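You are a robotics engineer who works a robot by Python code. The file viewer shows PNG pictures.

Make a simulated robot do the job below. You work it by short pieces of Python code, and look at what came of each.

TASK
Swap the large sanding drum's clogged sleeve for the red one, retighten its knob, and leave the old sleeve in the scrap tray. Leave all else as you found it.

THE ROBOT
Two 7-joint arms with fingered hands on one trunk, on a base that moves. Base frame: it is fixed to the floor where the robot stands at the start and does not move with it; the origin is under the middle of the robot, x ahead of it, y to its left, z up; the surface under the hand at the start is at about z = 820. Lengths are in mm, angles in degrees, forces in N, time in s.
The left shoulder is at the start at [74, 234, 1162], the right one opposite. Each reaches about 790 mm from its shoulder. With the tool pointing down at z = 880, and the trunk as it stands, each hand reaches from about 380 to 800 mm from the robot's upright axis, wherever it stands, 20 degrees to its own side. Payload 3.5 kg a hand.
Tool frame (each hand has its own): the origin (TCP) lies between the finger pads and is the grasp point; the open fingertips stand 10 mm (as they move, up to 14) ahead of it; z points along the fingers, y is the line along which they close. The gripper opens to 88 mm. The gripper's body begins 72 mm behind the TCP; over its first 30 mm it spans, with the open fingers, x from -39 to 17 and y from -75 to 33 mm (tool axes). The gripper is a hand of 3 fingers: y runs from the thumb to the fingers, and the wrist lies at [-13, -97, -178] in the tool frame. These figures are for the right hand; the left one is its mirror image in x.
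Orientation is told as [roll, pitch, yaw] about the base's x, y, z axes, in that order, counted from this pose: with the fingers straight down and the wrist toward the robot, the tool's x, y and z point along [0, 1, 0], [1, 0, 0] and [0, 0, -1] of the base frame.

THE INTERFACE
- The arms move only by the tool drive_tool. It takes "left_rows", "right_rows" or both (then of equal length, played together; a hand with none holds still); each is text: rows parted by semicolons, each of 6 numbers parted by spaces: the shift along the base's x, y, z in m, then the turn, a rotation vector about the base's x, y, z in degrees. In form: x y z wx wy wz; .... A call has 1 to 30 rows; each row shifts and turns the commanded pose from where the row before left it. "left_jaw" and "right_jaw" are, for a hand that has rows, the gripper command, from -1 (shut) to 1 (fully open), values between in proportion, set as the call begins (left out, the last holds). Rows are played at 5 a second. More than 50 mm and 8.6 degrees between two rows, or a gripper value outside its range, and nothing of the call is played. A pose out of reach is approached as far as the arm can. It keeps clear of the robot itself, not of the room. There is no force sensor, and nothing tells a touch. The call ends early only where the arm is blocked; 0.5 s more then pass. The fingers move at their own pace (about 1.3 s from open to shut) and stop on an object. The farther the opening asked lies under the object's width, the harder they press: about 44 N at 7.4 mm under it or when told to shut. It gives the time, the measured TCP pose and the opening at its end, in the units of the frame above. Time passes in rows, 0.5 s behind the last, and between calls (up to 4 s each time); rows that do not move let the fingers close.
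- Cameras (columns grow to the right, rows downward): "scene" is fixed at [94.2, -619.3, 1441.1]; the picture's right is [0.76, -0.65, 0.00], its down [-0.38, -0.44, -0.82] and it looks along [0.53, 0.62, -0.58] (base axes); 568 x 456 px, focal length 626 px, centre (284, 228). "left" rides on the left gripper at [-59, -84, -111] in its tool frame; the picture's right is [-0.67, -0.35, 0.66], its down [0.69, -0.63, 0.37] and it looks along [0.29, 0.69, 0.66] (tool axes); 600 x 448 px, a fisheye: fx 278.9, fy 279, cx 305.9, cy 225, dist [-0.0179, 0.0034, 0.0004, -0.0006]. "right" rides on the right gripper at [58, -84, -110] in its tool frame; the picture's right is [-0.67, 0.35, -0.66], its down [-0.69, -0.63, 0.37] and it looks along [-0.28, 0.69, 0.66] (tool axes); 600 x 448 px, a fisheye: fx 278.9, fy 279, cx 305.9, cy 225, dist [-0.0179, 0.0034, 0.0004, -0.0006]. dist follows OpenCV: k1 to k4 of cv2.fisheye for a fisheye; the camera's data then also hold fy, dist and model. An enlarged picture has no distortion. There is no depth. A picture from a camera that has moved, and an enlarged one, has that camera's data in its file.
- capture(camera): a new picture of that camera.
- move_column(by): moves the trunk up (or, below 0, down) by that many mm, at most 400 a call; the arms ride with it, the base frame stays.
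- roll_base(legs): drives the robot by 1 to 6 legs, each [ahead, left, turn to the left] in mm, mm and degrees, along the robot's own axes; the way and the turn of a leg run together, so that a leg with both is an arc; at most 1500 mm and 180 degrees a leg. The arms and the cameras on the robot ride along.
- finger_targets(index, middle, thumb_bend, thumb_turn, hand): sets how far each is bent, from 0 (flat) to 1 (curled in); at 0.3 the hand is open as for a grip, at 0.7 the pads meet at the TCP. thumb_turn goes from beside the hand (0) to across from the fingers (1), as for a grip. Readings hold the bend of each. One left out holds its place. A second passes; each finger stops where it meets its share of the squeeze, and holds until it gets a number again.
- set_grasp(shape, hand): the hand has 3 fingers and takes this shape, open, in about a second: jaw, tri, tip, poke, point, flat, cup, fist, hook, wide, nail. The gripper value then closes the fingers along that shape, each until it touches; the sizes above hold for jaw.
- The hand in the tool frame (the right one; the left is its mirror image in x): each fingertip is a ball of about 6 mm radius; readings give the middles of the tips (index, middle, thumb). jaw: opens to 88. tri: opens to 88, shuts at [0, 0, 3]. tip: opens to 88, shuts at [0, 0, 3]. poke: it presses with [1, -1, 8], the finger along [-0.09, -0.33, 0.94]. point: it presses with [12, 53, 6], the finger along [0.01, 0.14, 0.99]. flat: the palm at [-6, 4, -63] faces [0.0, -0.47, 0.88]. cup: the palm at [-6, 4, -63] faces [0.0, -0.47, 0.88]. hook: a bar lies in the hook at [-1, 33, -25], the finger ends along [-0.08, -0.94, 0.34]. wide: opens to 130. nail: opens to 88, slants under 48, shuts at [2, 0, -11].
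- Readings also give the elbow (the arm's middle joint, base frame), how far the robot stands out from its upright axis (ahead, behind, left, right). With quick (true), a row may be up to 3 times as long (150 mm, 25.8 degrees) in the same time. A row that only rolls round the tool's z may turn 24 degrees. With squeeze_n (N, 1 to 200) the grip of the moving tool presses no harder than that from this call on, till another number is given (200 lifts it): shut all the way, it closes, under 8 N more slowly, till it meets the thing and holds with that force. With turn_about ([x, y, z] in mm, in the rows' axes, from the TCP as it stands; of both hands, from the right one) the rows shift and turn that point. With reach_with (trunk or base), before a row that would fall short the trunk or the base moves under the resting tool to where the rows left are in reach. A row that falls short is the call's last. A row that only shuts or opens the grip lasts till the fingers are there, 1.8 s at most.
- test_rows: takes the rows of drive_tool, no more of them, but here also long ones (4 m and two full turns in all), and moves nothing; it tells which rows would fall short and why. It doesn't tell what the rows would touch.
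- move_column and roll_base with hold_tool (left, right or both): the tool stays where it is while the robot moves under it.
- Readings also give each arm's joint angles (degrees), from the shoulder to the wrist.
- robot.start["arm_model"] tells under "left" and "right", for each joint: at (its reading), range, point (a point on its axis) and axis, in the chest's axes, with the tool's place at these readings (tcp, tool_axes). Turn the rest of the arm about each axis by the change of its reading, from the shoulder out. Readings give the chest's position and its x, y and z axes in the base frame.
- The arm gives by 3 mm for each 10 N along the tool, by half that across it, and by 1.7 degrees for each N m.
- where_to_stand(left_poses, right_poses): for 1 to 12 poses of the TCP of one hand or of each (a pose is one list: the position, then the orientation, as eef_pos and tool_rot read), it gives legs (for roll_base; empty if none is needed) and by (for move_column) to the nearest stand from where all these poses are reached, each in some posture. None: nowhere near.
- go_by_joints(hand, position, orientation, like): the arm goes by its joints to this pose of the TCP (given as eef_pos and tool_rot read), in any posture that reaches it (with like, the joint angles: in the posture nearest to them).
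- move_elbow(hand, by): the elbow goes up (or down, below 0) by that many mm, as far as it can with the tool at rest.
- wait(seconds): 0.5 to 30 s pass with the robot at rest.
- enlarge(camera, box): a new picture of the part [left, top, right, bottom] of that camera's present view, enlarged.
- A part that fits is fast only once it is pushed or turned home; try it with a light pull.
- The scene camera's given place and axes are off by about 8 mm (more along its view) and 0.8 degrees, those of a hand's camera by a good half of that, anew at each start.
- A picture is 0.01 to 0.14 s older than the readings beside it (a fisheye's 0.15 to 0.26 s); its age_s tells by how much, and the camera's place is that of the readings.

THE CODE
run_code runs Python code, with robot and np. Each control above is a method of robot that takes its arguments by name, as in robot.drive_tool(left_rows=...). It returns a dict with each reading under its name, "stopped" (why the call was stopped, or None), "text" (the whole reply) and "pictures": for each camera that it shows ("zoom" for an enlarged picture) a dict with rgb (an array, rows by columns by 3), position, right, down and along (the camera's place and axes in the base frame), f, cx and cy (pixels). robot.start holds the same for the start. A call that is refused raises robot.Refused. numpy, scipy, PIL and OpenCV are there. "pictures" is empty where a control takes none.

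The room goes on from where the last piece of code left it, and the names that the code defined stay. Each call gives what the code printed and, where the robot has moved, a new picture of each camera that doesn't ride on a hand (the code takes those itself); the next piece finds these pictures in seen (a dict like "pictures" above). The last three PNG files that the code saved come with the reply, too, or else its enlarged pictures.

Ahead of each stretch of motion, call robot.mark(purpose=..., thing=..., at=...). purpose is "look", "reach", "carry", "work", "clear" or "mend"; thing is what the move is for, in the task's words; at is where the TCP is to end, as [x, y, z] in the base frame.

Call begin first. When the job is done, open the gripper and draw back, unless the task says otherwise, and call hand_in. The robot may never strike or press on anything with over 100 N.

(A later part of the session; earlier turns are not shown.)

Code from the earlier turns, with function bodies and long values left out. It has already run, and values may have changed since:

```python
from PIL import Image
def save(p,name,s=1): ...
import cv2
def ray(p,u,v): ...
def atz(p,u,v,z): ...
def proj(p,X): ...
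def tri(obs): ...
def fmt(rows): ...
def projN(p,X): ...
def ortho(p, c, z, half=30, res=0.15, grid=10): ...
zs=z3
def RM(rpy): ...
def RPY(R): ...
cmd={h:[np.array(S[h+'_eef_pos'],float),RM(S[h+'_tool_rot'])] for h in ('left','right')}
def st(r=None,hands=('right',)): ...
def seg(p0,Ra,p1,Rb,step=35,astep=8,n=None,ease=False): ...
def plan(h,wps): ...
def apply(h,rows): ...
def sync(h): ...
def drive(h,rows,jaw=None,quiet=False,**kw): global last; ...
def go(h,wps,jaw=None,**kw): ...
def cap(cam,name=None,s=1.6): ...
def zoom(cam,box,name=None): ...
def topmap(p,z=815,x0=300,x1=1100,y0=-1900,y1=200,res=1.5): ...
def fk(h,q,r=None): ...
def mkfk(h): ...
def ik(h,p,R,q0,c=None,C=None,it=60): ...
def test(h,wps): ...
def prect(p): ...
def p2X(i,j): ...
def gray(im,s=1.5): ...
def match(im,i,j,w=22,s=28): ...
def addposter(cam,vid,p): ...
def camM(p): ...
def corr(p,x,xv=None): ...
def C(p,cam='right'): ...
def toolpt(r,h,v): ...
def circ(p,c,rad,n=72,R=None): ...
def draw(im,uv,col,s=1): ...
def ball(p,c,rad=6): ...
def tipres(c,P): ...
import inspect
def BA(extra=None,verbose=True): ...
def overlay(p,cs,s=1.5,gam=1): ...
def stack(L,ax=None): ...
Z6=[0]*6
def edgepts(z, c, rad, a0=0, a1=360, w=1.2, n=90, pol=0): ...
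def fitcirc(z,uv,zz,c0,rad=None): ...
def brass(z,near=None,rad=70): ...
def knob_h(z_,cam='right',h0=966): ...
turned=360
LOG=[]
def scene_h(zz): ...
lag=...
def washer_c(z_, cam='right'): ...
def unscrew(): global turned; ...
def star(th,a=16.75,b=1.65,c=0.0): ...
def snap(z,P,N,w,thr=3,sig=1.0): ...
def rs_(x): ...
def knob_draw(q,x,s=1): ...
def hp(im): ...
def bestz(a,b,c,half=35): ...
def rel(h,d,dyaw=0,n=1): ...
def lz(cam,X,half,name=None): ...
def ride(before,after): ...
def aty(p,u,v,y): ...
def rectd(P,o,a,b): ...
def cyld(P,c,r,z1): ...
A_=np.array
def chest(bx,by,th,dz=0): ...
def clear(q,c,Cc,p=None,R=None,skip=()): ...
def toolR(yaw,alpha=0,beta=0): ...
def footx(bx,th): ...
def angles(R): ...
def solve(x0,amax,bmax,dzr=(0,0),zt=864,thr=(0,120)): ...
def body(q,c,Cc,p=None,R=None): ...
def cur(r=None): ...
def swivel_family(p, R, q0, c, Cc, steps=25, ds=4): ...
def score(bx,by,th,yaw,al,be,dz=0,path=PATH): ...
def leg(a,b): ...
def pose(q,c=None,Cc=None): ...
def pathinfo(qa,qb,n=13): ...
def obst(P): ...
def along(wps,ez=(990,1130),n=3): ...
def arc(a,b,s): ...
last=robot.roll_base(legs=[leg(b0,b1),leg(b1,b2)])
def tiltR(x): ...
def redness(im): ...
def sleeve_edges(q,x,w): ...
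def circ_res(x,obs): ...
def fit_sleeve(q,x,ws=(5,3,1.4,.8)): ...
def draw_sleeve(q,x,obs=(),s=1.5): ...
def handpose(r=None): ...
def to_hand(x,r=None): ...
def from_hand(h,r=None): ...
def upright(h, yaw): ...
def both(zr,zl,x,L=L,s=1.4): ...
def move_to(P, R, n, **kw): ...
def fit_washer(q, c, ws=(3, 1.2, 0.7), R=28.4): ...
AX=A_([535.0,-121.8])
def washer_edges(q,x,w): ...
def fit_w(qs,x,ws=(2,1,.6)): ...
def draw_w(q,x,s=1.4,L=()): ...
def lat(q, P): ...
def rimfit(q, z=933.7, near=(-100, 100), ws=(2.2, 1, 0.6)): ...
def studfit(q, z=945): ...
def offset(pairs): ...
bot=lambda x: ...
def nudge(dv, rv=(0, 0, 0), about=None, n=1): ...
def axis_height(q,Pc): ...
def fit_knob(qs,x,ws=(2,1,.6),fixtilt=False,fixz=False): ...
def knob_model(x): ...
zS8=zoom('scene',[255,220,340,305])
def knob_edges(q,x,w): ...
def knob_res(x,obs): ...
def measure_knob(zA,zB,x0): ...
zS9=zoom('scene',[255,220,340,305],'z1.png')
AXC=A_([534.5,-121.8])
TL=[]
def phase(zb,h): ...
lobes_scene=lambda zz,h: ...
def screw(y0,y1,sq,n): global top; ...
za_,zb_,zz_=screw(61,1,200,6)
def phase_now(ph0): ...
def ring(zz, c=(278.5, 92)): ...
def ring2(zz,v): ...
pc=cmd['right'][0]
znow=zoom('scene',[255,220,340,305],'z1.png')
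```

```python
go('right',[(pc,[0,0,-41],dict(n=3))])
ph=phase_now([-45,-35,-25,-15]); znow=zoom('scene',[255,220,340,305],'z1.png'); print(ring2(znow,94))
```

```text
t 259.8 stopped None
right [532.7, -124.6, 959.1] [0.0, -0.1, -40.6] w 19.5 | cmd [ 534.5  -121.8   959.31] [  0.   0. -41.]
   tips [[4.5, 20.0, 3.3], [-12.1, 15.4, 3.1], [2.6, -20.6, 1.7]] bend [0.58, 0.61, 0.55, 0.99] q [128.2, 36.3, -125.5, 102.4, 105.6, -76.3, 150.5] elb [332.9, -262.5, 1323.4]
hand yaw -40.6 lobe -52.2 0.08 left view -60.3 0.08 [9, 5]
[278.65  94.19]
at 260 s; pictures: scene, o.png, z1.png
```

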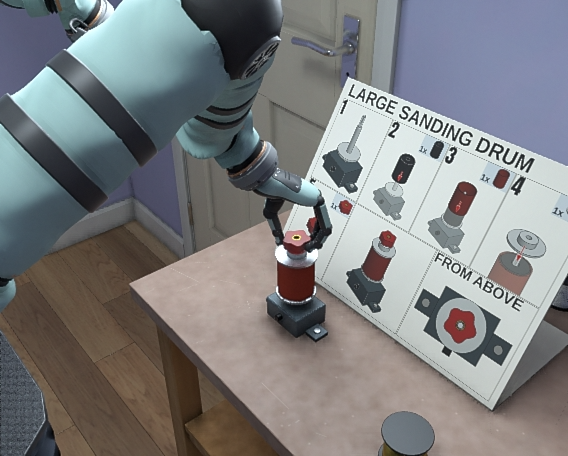

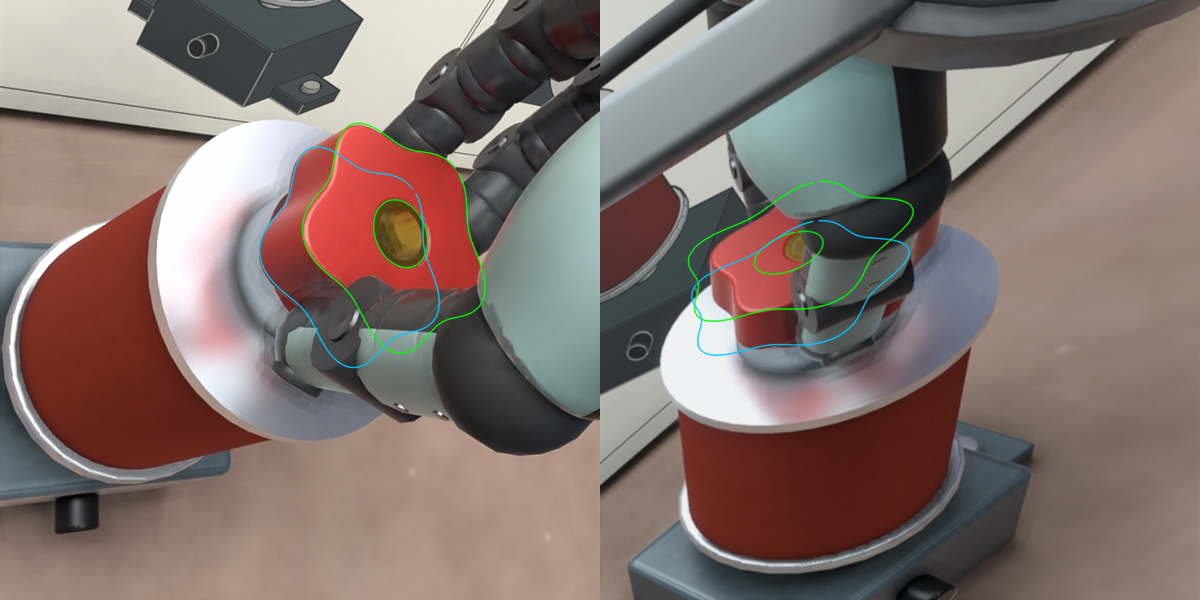

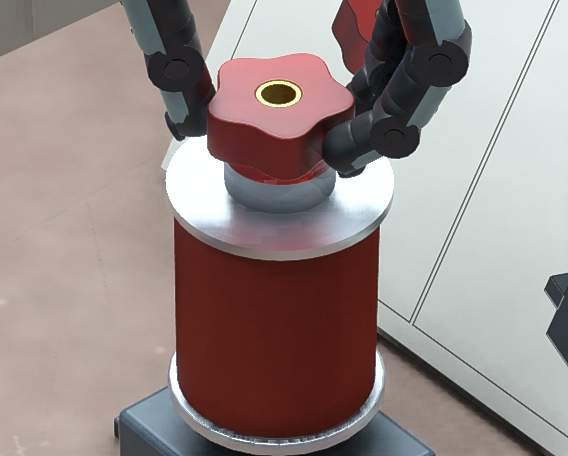

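```python
go('right',[(pc,[0,0,-78],dict(n=7))])
def phase_now(ph0):
    zb=zoom('right',[200,200,350,350]); q=C(zb); w_=fit_washer(q,np.r_[AX,937.])[0]; u,v,a=brass(zb,proj(q,[*w_[:2],963.2]),70); c0=atz(q,u,v,963.2); out=[]
    for ph in ph0:
        r_=fit_knob([q],[*c0,0,0,ph],ws=(1.5,1,.7),fixtilt=True,fixz=True); out.append((sum(r_[2])/(r_[1]+.03),r_))
    r_=max(out,key=lambda o:o[0])[1]; zz=zoom('scene',[255,220,340,305])
    Image.fromarray(np.hstack([knob_draw(q,r_[0]),np.array(Image.fromarray(zz['rgb'][0:300,130:430]).resize((600,600),Image.LANCZOS))])).save('o.png')
    print('hand yaw',last['right_tool_rot'][2],'lobe',round(r_[0][5],1),round(r_[1],2),'ring',ring2(zz,94.3)); return r_[0][5],zz
ph,zz1=phase_now([-100,-90,-80,-70,-60,-50])
```

```text
t 261.7 stopped None
right [535.5, -123.3, 958.6] [-0.1, -0.2, -77.4] w 18.6 | cmd [ 534.5  -121.8   959.31] [  0.   0. -78.]
   tips [[6.4, 18.9, 2.6], [-13.6, 16.1, 2.3], [-6.4, -19.3, 0.9]] bend [0.58, 0.61, 0.6, 1.0] q [129.1, 23.8, -131.1, 84.3, 139.1, -90.5, 169.5] elb [338.7, -198.8, 1311.6]
hand yaw -77.4 lobe -68.3 0.09 ring [278.62  94.27]
at 262 s; pictures: scene, o.png
```

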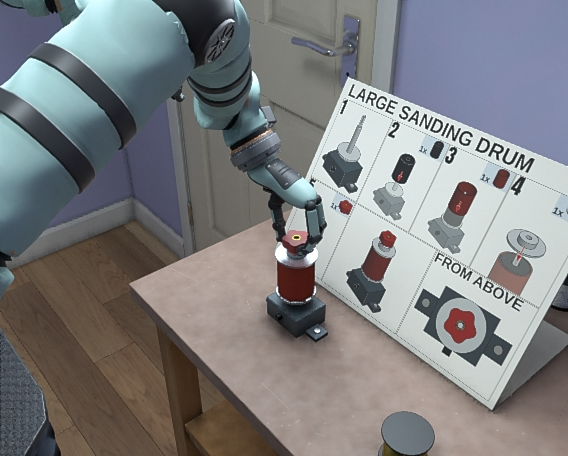

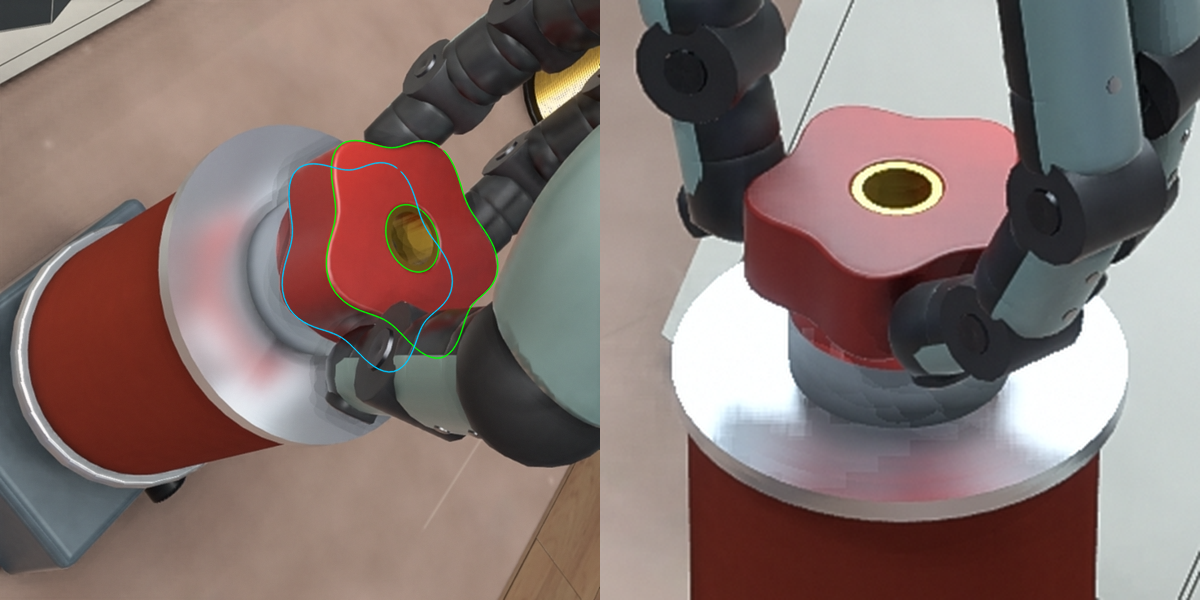

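```python
top=963.3
za_,zb_,zz_=screw(6,-34,200,6)
ph,zz2=phase_now([-50,-40,-30,-20,-10,0]); print('before',phase(za_,963.2))
```

```text
t 268.0 stopped None
right [535.6, -121.5, 959.5] [0.1, -0.1, -33.4] w 20.9 | cmd [ 534.5 -121.8  958.6] [  0.   0. -34.]
   tips [[7.8, 18.9, 3.2], [-8.8, 19.0, 2.6], [-5.4, -19.4, 1.1]] bend [0.58, 0.58, 0.6, 1.0] q [127.5, 39.0, -124.4, 105.0, 99.4, -73.8, 146.0] elb [334.1, -275.8, 1321.2]
hand yaw -33.4 lobe -27.8 0.07 ring [278.61  94.45]
before (np.float64(0.4), np.float64(0.17))
at 268 s; pictures: scene, o.png
```

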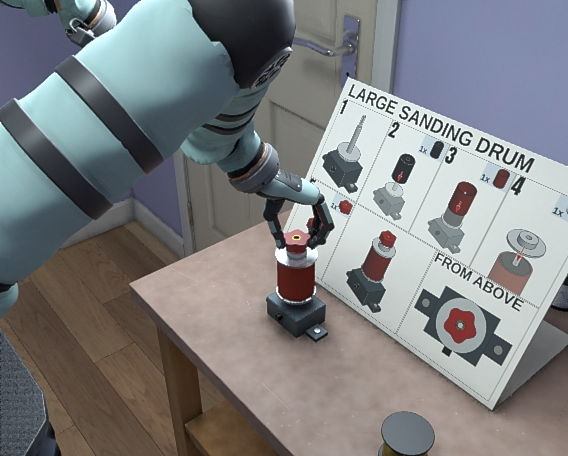

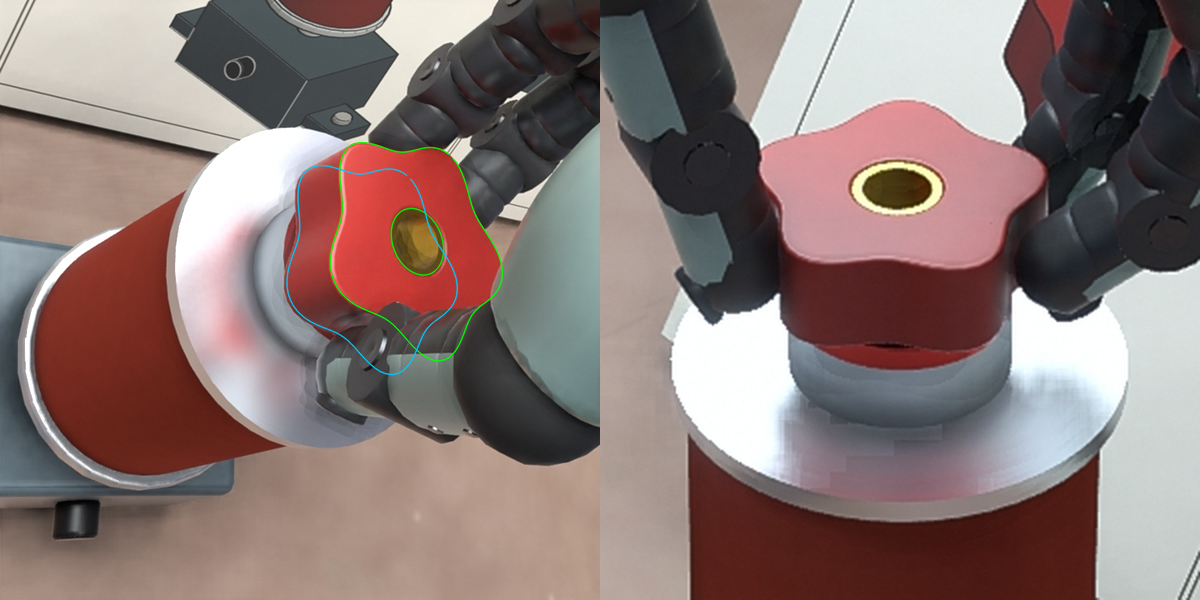

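```python
def crop(zz,g=.6): return (255*(zz['rgb'][150:456,150:410]/255.)**g).astype(np.uint8)
seq=[TL[-1][3],znow,zz1,zz2]
Image.fromarray(np.hstack([crop(z_) for z_ in seq])).resize((260*4*2*7//8,306*2*7//8),Image.LANCZOS).save('o.png')
def edge(zz,u0,v0,du,dv):
    g=cv2.GaussianBlur(zz['rgb'].astype(np.float32),(0,0),.8); t=np.linspace(-5,5,101); out=[]
    for o in np.linspace(-4,4,9):
        s=cv2.remap(g,(u0+du*t+dv*o-.5)[None].astype(np.float32),(v0+dv*t+du*o-.5)[None].astype(np.float32),cv2.INTER_CUBIC)[0]; d=np.linalg.norm(s[2:]-s[:-2],axis=1)**3; out.append((d@t[1:-1])/d.sum())
    return round(float(np.mean(out)),2)
for z_ in [zs,zS8,zS9]+[t[3] for t in TL]+[znow,zz1,zz2]:
    print('washer front',edge(z_,280,261,0,1),'washer right',edge(z_,393,185,1,0),'sleeve left',edge(z_,175,280,1,0),'sleeve right',edge(z_,379,280,1,0))
zf=zoom('right',[195,215,265,300],'z1.png')
```

```text
washer front -0.02 washer right -0.68 sleeve left 0.72 sleeve right 0.04
washer front -1.92 washer right 0.83 sleeve left 1.06 sleeve right -1.04
washer front -0.78 washer right 0.88 sleeve left 0.09 sleeve right -1.01
washer front -0.78 washer right 0.88 sleeve left 0.09 sleeve right -1.01
washer front -0.77 washer right 0.88 sleeve left 0.09 sleeve right -1.01
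washer front -0.78 washer right 0.88 sleeve left 0.09 sleeve right -1.01
washer front -0.78 washer right 0.88 sleeve left 0.09 sleeve right -1.01
washer front -0.78 washer right 0.89 sleeve left 0.09 sleeve right -1.01
washer front -0.07 washer right 0.94 sleeve left 0.09 sleeve right -1.01
washer front 0.07 washer right 0.95 sleeve left 0.09 sleeve right -1.01
washer front 0.1 washer right 0.97 sleeve left 0.1 sleeve right -1.02
at 268 s; pictures: o.png, z1.png
```

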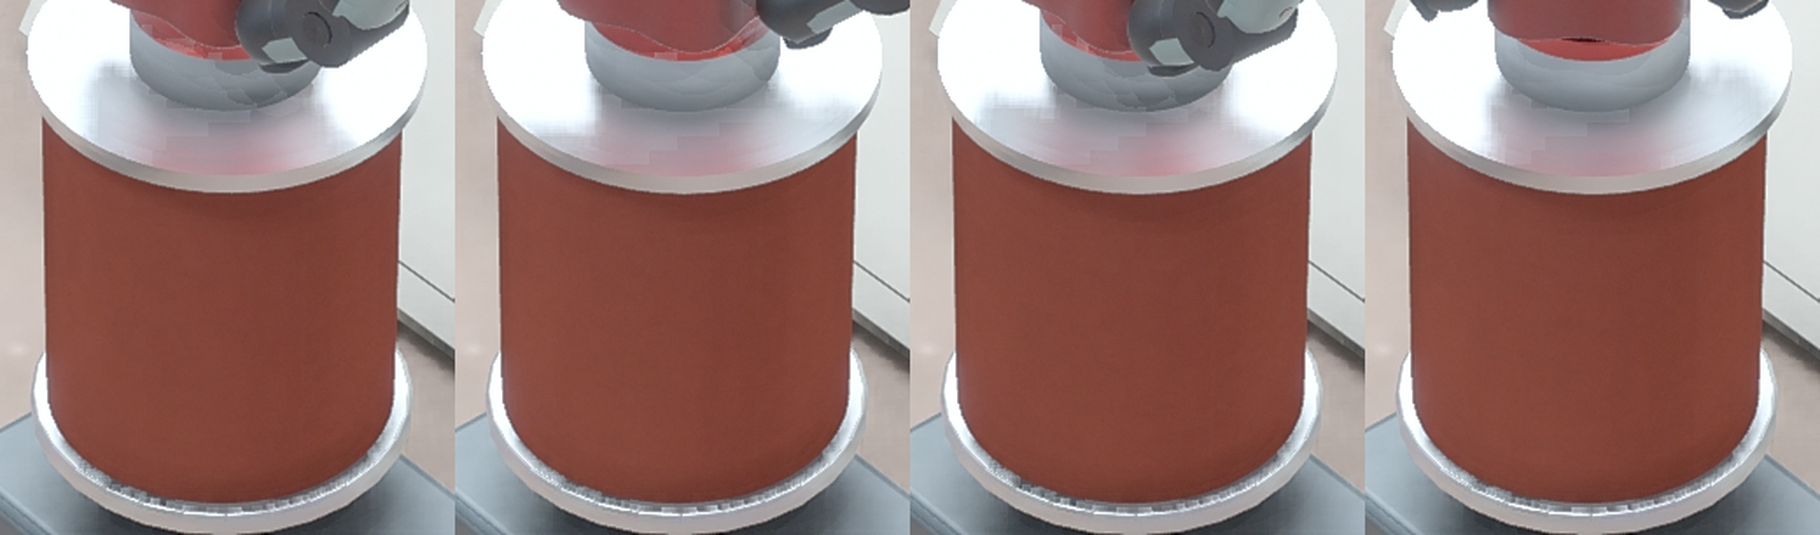

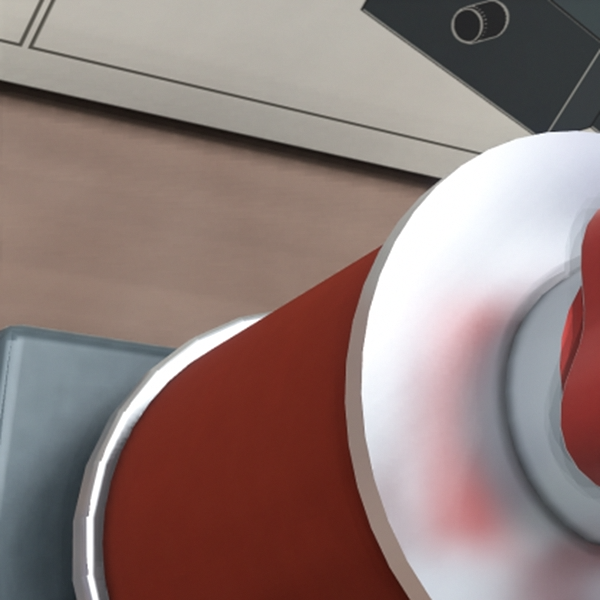

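```python
print(cmd['right'])
try:
    st()
except Exception as e:
    print(e)
z=zoom('scene',[235,180,360,320],'z_now')
import inspect
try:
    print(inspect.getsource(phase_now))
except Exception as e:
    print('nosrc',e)
```

```text
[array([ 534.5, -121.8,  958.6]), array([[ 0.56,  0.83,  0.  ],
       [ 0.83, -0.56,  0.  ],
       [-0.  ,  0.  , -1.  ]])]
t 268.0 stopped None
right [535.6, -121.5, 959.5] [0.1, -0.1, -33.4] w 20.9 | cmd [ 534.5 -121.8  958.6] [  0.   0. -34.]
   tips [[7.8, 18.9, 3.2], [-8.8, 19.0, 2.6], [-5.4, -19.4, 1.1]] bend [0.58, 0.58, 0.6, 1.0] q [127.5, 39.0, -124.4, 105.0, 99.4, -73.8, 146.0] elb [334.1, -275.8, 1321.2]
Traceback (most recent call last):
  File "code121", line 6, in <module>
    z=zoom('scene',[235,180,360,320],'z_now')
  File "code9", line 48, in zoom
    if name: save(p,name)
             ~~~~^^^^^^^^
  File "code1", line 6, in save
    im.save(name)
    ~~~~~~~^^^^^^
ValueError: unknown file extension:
at 268 s; pictures: 447_zoom.png
```

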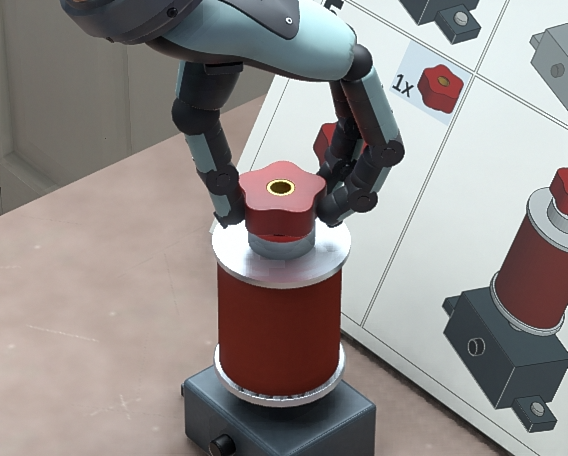

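```python
z=zoom('scene',[275,262,325,312],'z_foot.png')
z2=zoom('scene',[270,220,330,275],'z_knob.png')
import os
print(sorted(os.listdir('.'))[:400])
```

```text
['.link', '.mark', '.new', '.shown', 'l.png', 'now.json', 'o.png', 'pics', 'printed.txt', 'r.png', 's.png', 'z1.png', 'z2.png', 'z3.png', 'z_foot.png', 'z_knob.png']
at 268 s; pictures: z_foot.png, z_knob.png
```

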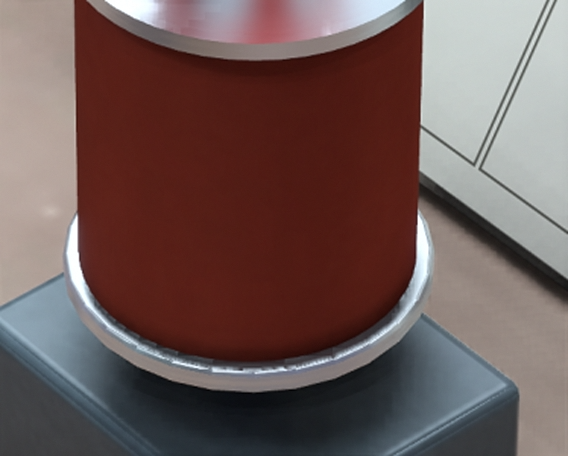

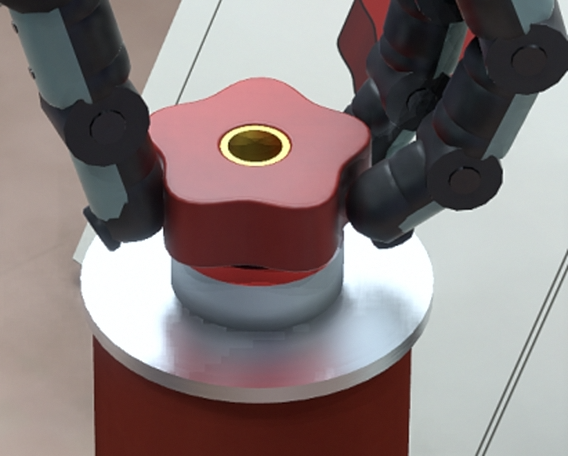

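```python
s=cap('scene','s.png')
z=zoom('scene',[290,120,520,330],'z1.png')
r=cap('right','r.png')
```

```text
at 268 s; pictures: s.png, z1.png, r.png
```

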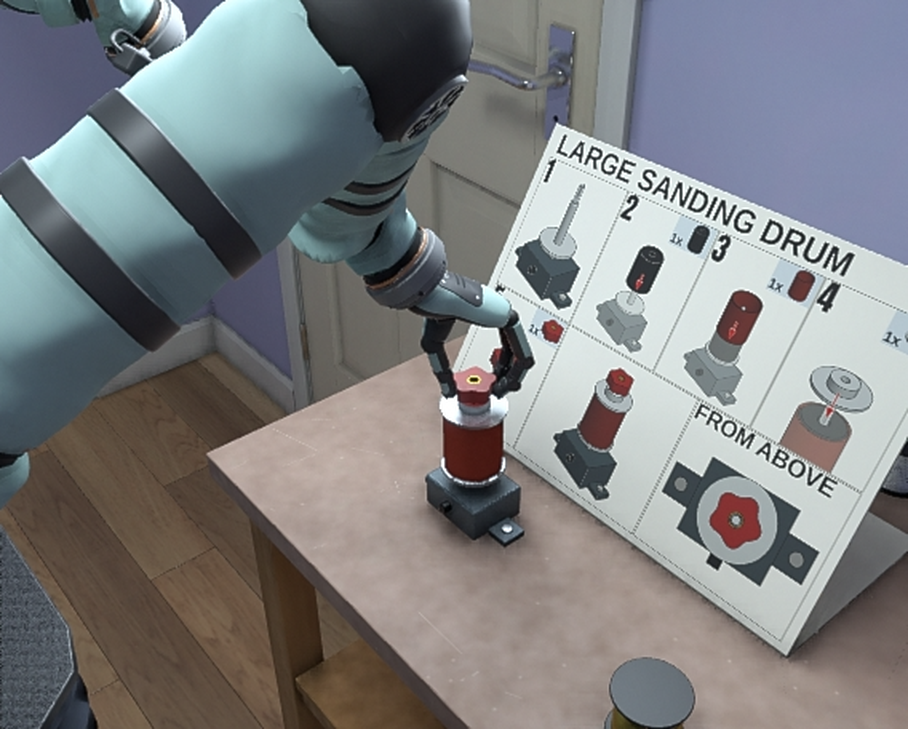

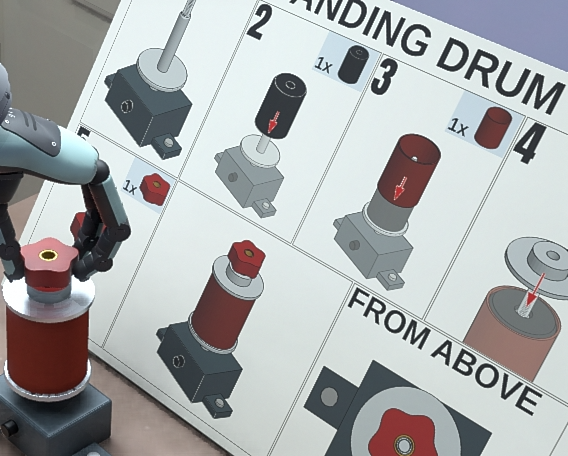

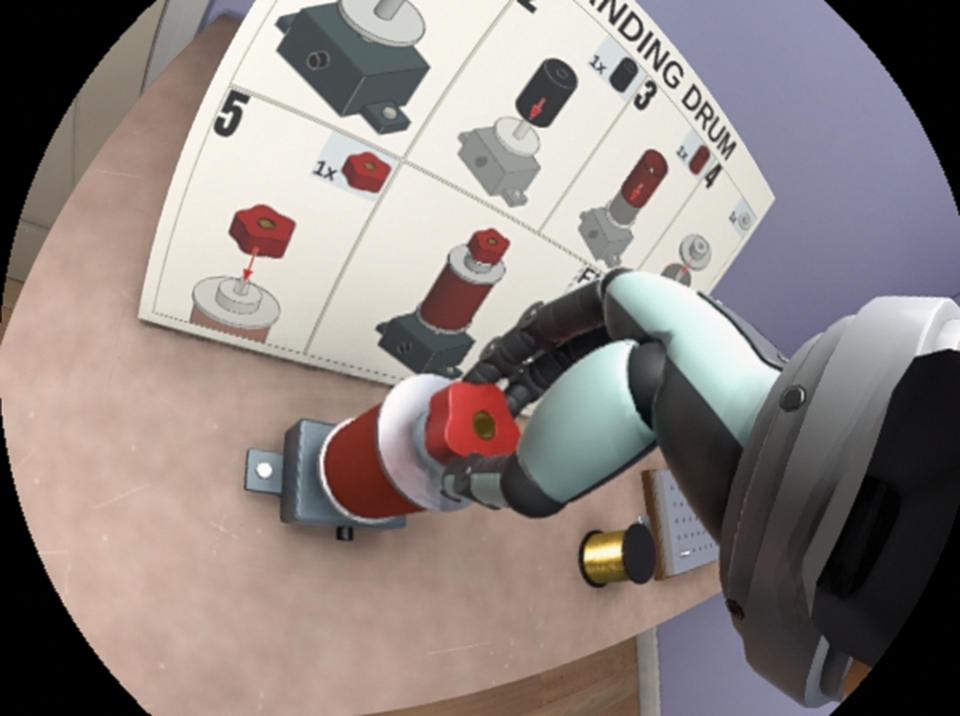

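```python
robot.mark(purpose='work',thing='knob',at=[534.5,-121.8,958.5])
go('right',[(np.array([534.5,-121.8,958.5]),[0,0,-66],dict(n=5))])
st()
try:
    print(phase_now([-60,-50,-40]))
except Exception as e:
    print('phase',e)
z2=zoom('scene',[270,220,330,275],'z_knob.png')
```

```text
t 269.4 stopped None
right [534.8, -123.0, 959.6] [-0.1, 0.0, -65.1] w 20.8 | cmd [ 534.5 -121.8  958.5] [  0.   0. -66.]
   tips [[6.2, 19.1, 2.8], [-8.8, 19.0, 2.6], [-1.0, -21.3, 2.1]] bend [0.58, 0.58, 0.6, 1.0] q [129.4, 27.7, -128.8, 90.9, 127.9, -85.6, 163.4] elb [339.3, -218.1, 1318.1]
t 269.4 stopped None
right [534.8, -123.0, 959.6] [-0.1, 0.0, -65.1] w 20.8 | cmd [ 534.5 -121.8  958.5] [  0.   0. -66.]
   tips [[6.2, 19.1, 2.8], [-8.8, 19.0, 2.6], [-1.0, -21.3, 2.1]] bend [0.58, 0.58, 0.6, 1.0] q [129.4, 27.7, -128.8, 90.9, 127.9, -85.6, 163.4] elb [339.3, -218.1, 1318.1]
hand yaw -65.1 lobe -61.3 0.11 ring [278.61  94.59]
(np.float64(-61.274817904472634), {'position': array([  94.2, -619.3, 1441.1]), 'right': array([ 0.76, -0.65,  0.  ]), 'down': array([-0.38, -0.44, -0.82]), 'along': array([ 0.53,  0.62, -0.58]), 'f': 3360.6, 'cx': 211.6, 'cy': 42.9, 'age_s': 0.055, 'rgb': array([[[117, 114, 105],
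        [117, 115, 106],
        [118, 115, 107],
        ...,
        [225, 233, 233],
        [224, 232, 232],
        [223, 232, 232]],

       [[118, 115, 107],
        [117, 114, 106],
        [116, 114, 106],
        ...,
        [224, 232, 232],
        [223, 232, 232],
        [222, 232, 232]],

       [[117, 113, 106],
        [117, 113, 106],
        [117, 114, 107],
        ...,
        [223, 232, 231],
        [223, 232, 233],
        [223, 233, 233]],

       ...,

       [[181, 168, 162],
        [181, 168, 162],
        [179, 166, 160],
        ...,
        [181, 186, 185],
        [182, 187, 185],
        [183, 187, 185]],

       [[182, 170, 163],
        [183, 170, 163],
        [183, 170, 163],
        ...,
        [178, 183, 181],
        [178, 184, 181],
        [179, 184, 182]],

       [[185, 174, 167],
        [185, 173, 166],
        [184, 171, 165],
        ...,
        [183, 188, 185],
        [184, 189, 186],
        [187, 192, 189]]], shape=(456, 568, 3), dtype=uint8)})
at 269 s; pictures: scene, o.png, z_knob.png
```

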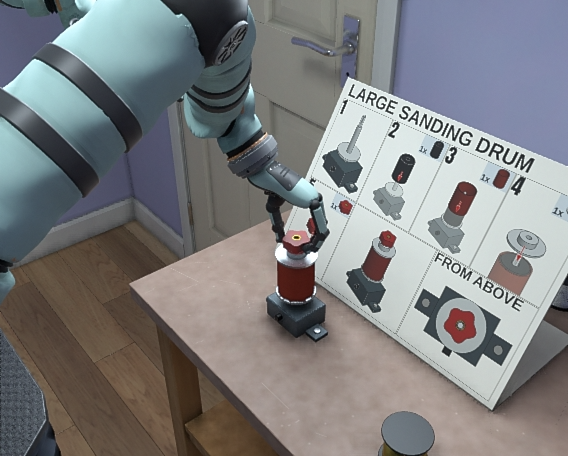

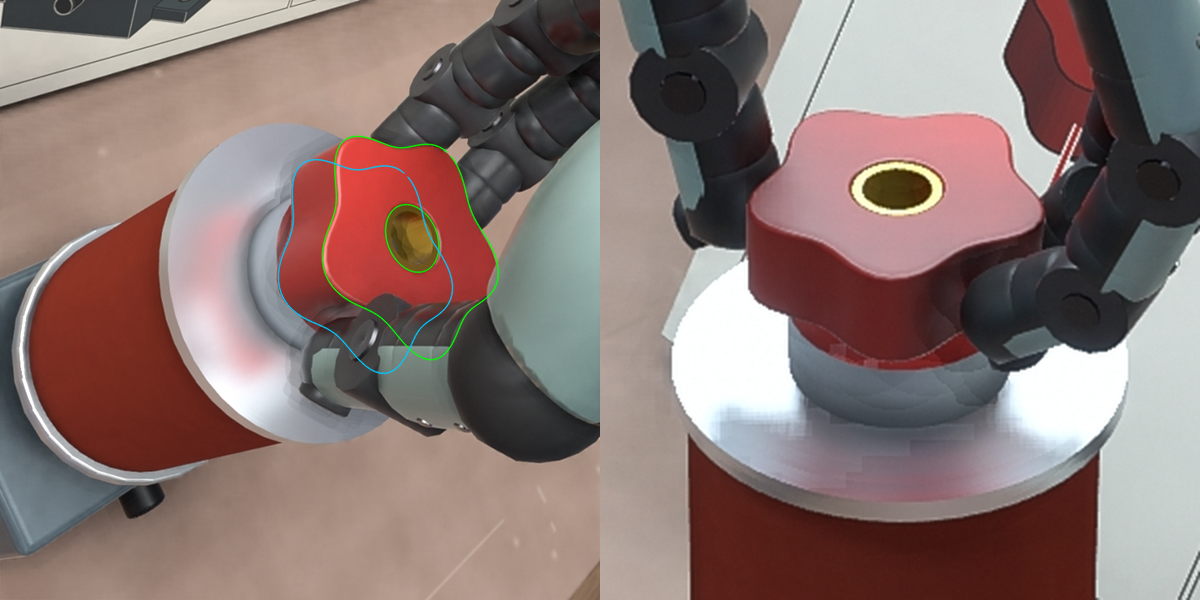

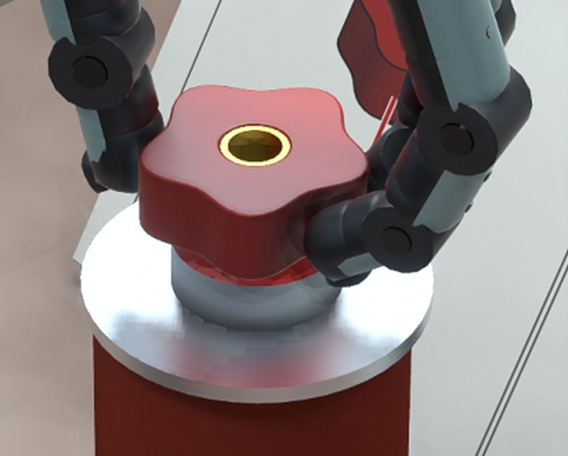

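```python
def brief(o,d=0):
    if isinstance(o,dict): return '{..}' if 'rgb' in o else {k:brief(v,d+1) for k,v in o.items()}
    if isinstance(o,(list,tuple)): return [brief(v,d+1) for v in o]
    if isinstance(o,np.ndarray): return o.round(2).tolist() if o.size<12 else o.shape
    return o
print(brief(LOG)); print(top,turned,brief(lag),brief(TL))
print(brief(test('right',[([*AXC,958.5],[0,0,-78],dict(n=2))])) if False else '')
print(sorted(os.listdir('pics'))[:60])
```

```text
[[576, 967.26, '{..}', '{..}'], [792, np.float64(965.94), '{..}', '{..}'], [1008, np.float64(966.44), '{..}', '{..}'], [1224, np.float64(967.13), '{..}', '{..}'], [1440, np.float64(967.92), '{..}', '{..}'], [1656, np.float64(968.61), '{..}', '{..}']]
963.3 1656 1.0400000000000773 [[np.float64(967.55), '{..}', '{..}', '{..}'], [np.float64(966.74), '{..}', '{..}', '{..}'], [np.float64(966.06), '{..}', '{..}', '{..}'], [np.float64(965.26), '{..}', '{..}', '{..}'], [np.float64(964.58), '{..}', '{..}', '{..}']]
['000_left.json', '000_left.png', '000_right.json', '000_right.png', '000_scene.json', '000_scene.png', '001_scene.json', '001_scene.png', '002_left.json', '002_left.png', '003_right.json', '003_right.png', '004_scene.json', '004_scene.png', '005_zoom.json', '005_zoom.png', '006_zoom.json', '006_zoom.png', '007_zoom.json', '007_zoom.png', '008_zoom.json', '008_zoom.png', '009_zoom.json', '009_zoom.png', '010_zoom.json', '010_zoom.png', '011_zoom.json', '011_zoom.png', '012_zoom.json', '012_zoom.png', '013_zoom.json', '013_zoom.png', '014_zoom.json', '014_zoom.png', '015_zoom.json', '015_zoom.png', '016_zoom.json', '016_zoom.png', '017_zoom.json', '017_zoom.png', '018_zoom.json', '018_zoom.png', '019_zoom.json', '019_zoom.png', '024_scene.json', '024_scene.png', '025_zoom.json', '025_zoom.png',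 '026_zoom.json', '026_zoom.png', '028_right.json', '028_right.png', '029_scene.json', '029_scene.png', '030_zoom.json', '030_zoom.png', '031_zoom.json', '031_zoom.png', '032_zoom.json', '032_zoom.png']
at 269 s; pictures: none, as the robot has not moved
```

```python
robot.mark(purpose='clear',thing='knob',at=[534.5,-121.8,958.5])
drive('right',[Z6],jaw=0.2)
ph,zz=phase_now([-61,-40,-20])
```

```text
t 271.6 stopped None
right [534.5, -122.3, 958.5] [-0.2, 0.2, -65.8] w 53.5 | cmd [ 534.5 -121.8  958.5] [  0.   0. -66.]
   tips [[4.6, 32.1, 3.4], [-9.1, 32.5, 4.1], [-0.2, -33.0, 2.0]] bend [0.46, 0.45, 0.46, 0.99] q [129.2, 27.5, -128.9, 90.4, 128.4, -85.8, 163.7] elb [338.8, -217.7, 1317.7]
hand yaw -65.8 lobe -58.8 0.11 ring [278.62  94.35]
at 272 s; pictures: scene, o.png
```

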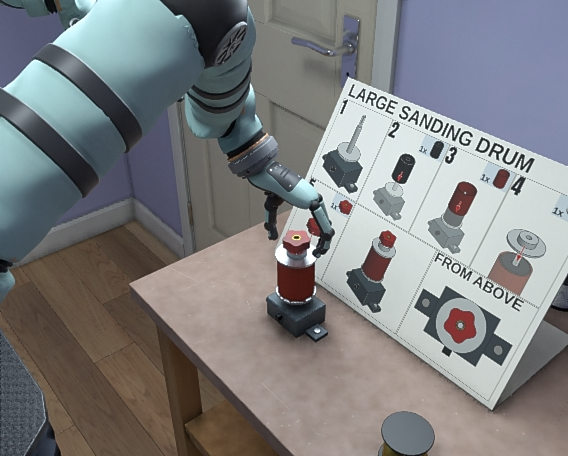

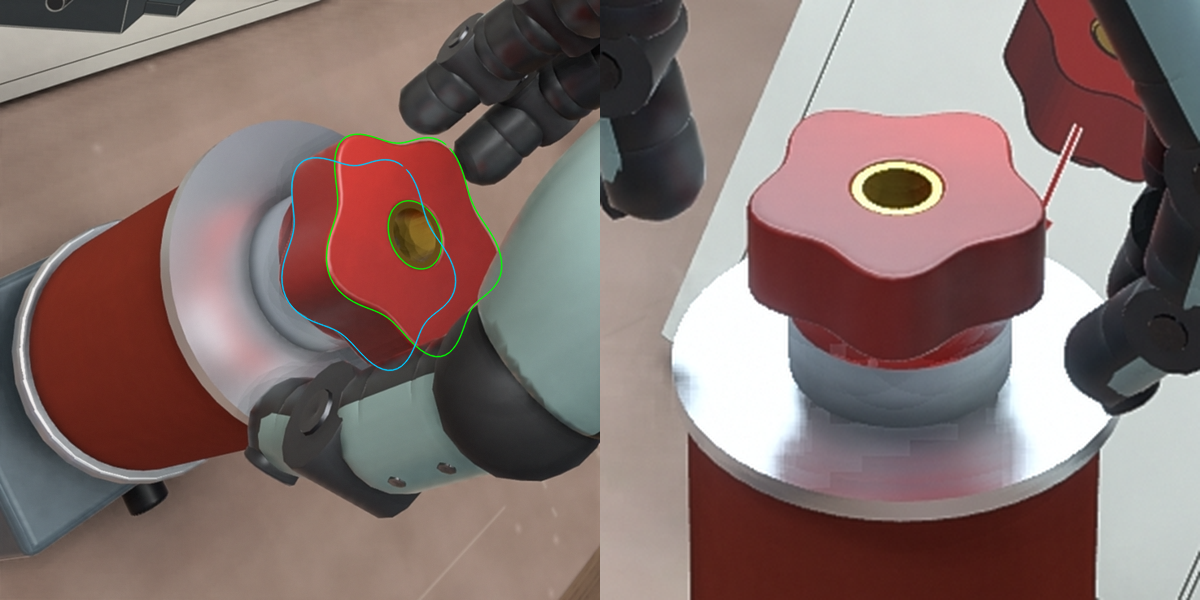

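```python
robot.mark(purpose='work',thing='knob',at=[534.5,-121.8,958.6])
top=963.2
zg=top-3.5
drive('right',plan('right',[([*AXC,zg],[0,0,84],dict(n=9))]),jaw=0.2,quiet=True)
drive('right',[Z6],jaw=-1,quiet=True,squeeze_n=200)
print(last['right_tool_rot'],last['right_eef_pos'])
go('right',[([*AXC,zg-1.2],[0,0,24],dict(n=7))])
ph,zz=phase_now([28,48,68])
```

```text
[0.3, 0.0, 84.1] [534.0, -122.6, 958.5]
t 278.3 stopped None
right [532.0, -119.3, 958.0] [0.4, -0.2, 25.2] w 18.9 | cmd [ 534.5 -121.8  958.5] [ 0.  0. 24.]
   tips [[8.4, 15.0, 2.7], [-11.9, 19.1, 2.9], [-11.0, -19.5, 1.3]] bend [0.62, 0.58, 0.6, 1.0] q [118.0, 58.4, -117.4, 110.9, 75.0, -38.2, 79.4] elb [313.8, -378.0, 1288.5]
hand yaw 25.2 lobe 59.1 0.09 ring [280.23  93.7 ]
at 278 s; pictures: scene, o.png
```

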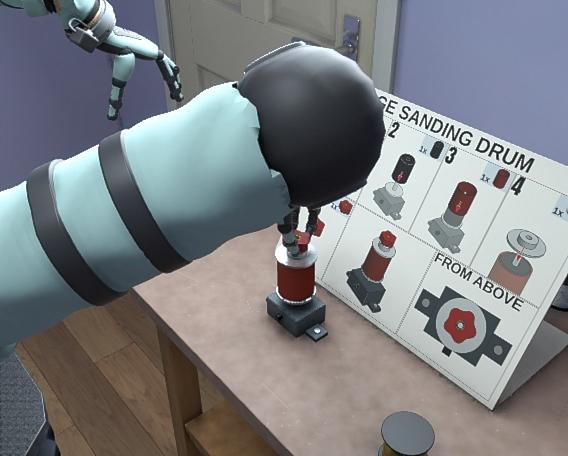

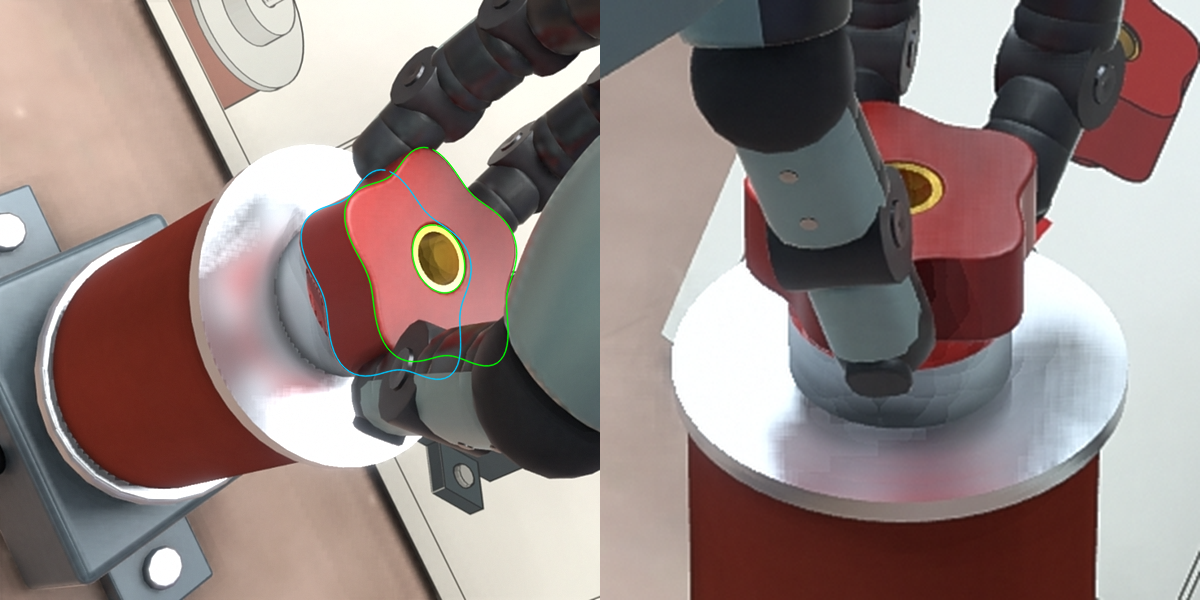

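```python
robot.mark(purpose='clear',thing='knob',at=[450,-230,1040])
wp=[([*AXC,1000],[0,0,24],dict(n=2)),([505,-160,1030],[0,0,22],dict(n=2)),([450,-230,1040],[0,0,20],dict(n=3))]
print(test('right',wp))
```

```text
every row is in reach
None
at 278 s; pictures: scene
```

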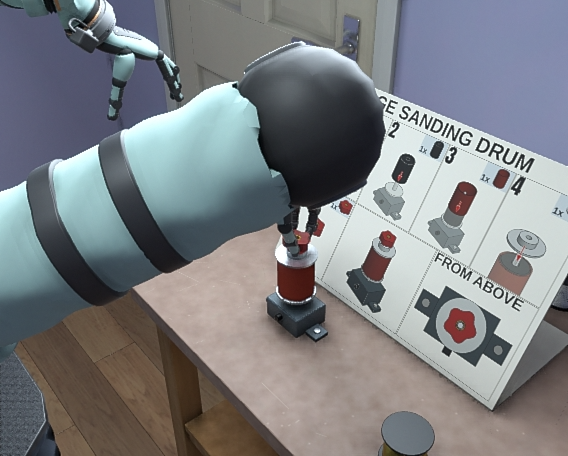

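```python
robot.mark(purpose='clear',thing='knob',at=[450,-230,1040])
drive('right',[Z6]+plan('right',wp),jaw=1)
zz=zoom('scene',[255,220,340,305],'z1.png'); print(ring2(zz,94.3))
r=cap('right','r.png'); l=cap('left','l.png')
```

```text
t 285.2 stopped None
right [450.6, -230.0, 1038.1] [-0.2, -0.2, 20.3] w 80.2 | cmd [ 450. -230. 1040.] [ 0.  0. 20.]
   tips [[6.7, 48.9, 2.5], [-10.2, 49.9, 2.2], [0.2, -50.9, 0.6]] bend [0.31, 0.3, 0.35, 0.97] q [133.4, 89.2, -123.5, 131.3, 89.5, -49.3, 66.4] elb [182.1, -483.0, 1308.4]
[278.39  94.57]
at 287 s; pictures: scene, z1.png, r.png, l.png
```

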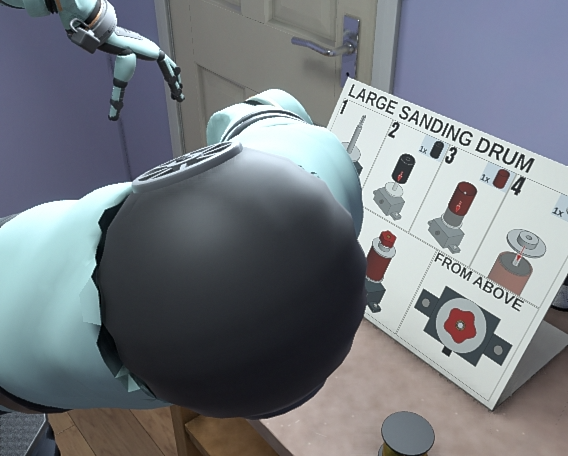

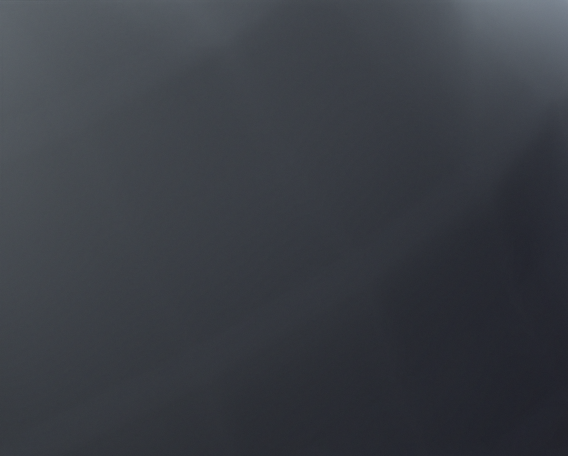

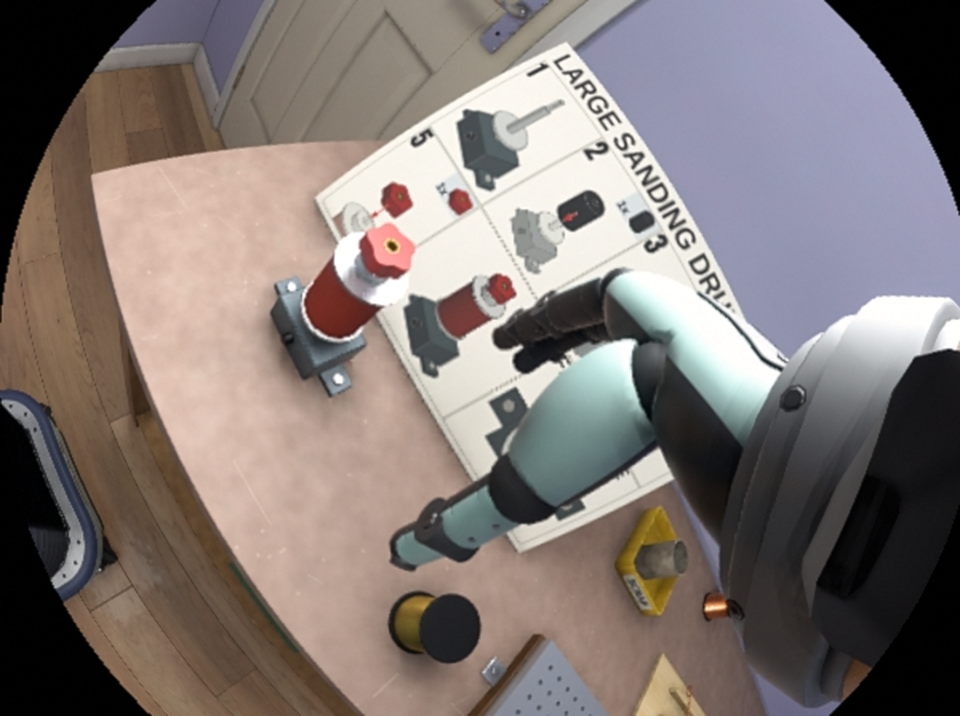

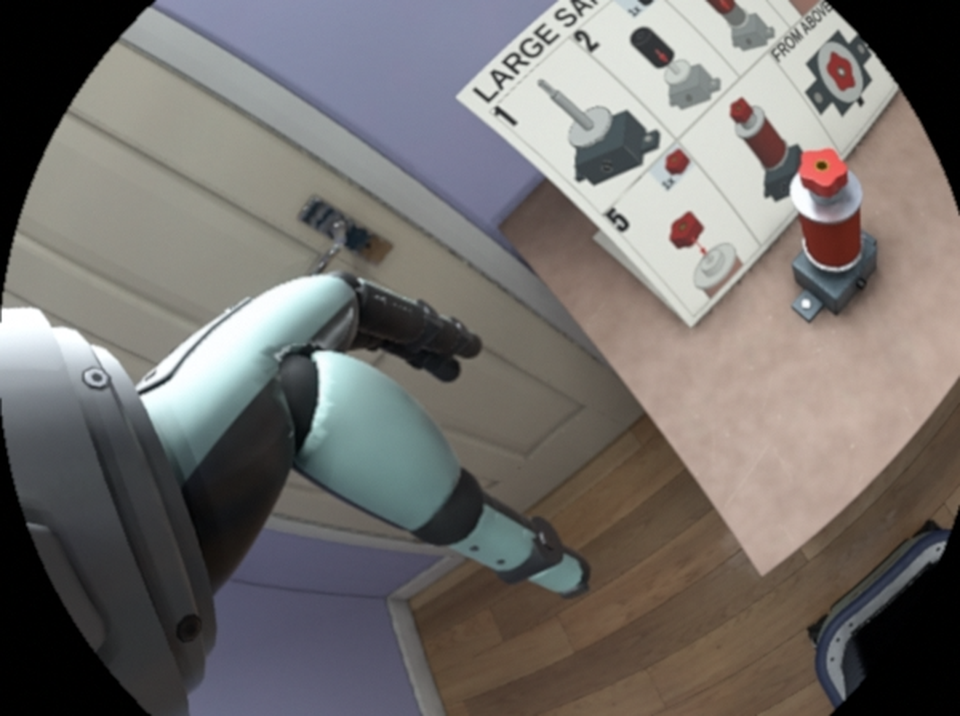

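```python
a=zoom('right',[160,125,280,255],'z1.png')
b=zoom('right',[360,300,460,400],'z2.png')
c=zoom('left',[465,85,575,205],'z3.png')
```

```text
at 290 s; pictures: z1.png, z2.png, z3.png
```

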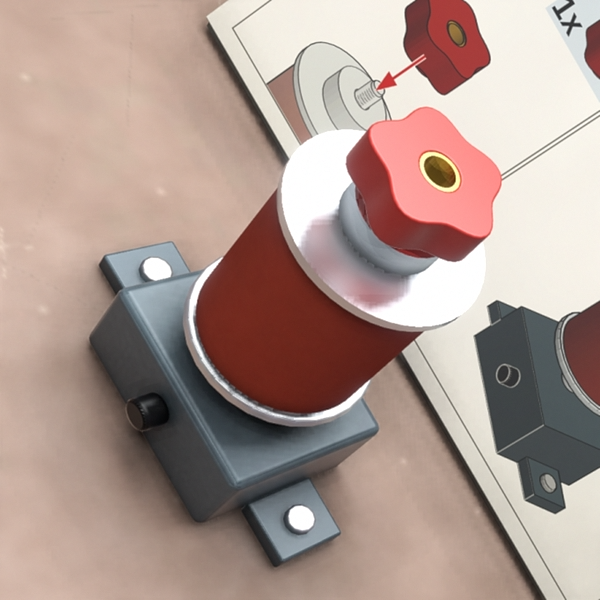

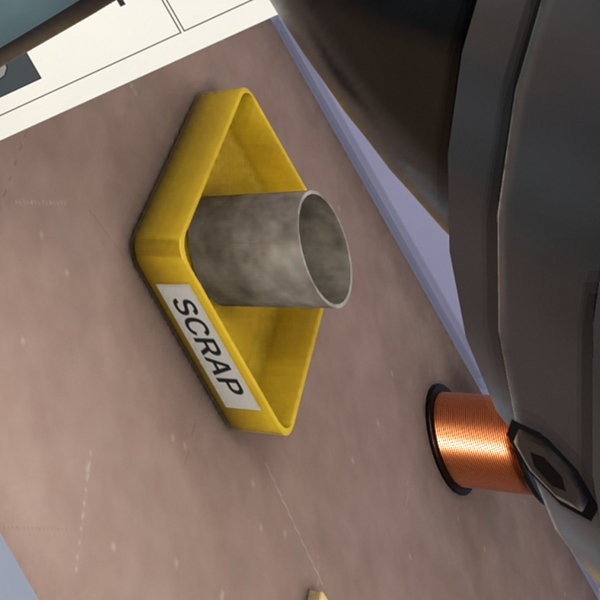

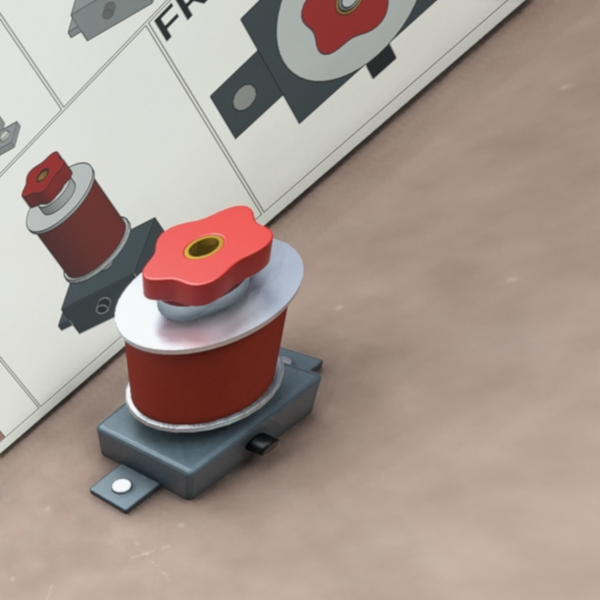

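Request:
hand_in()

```text
Handed in.
```

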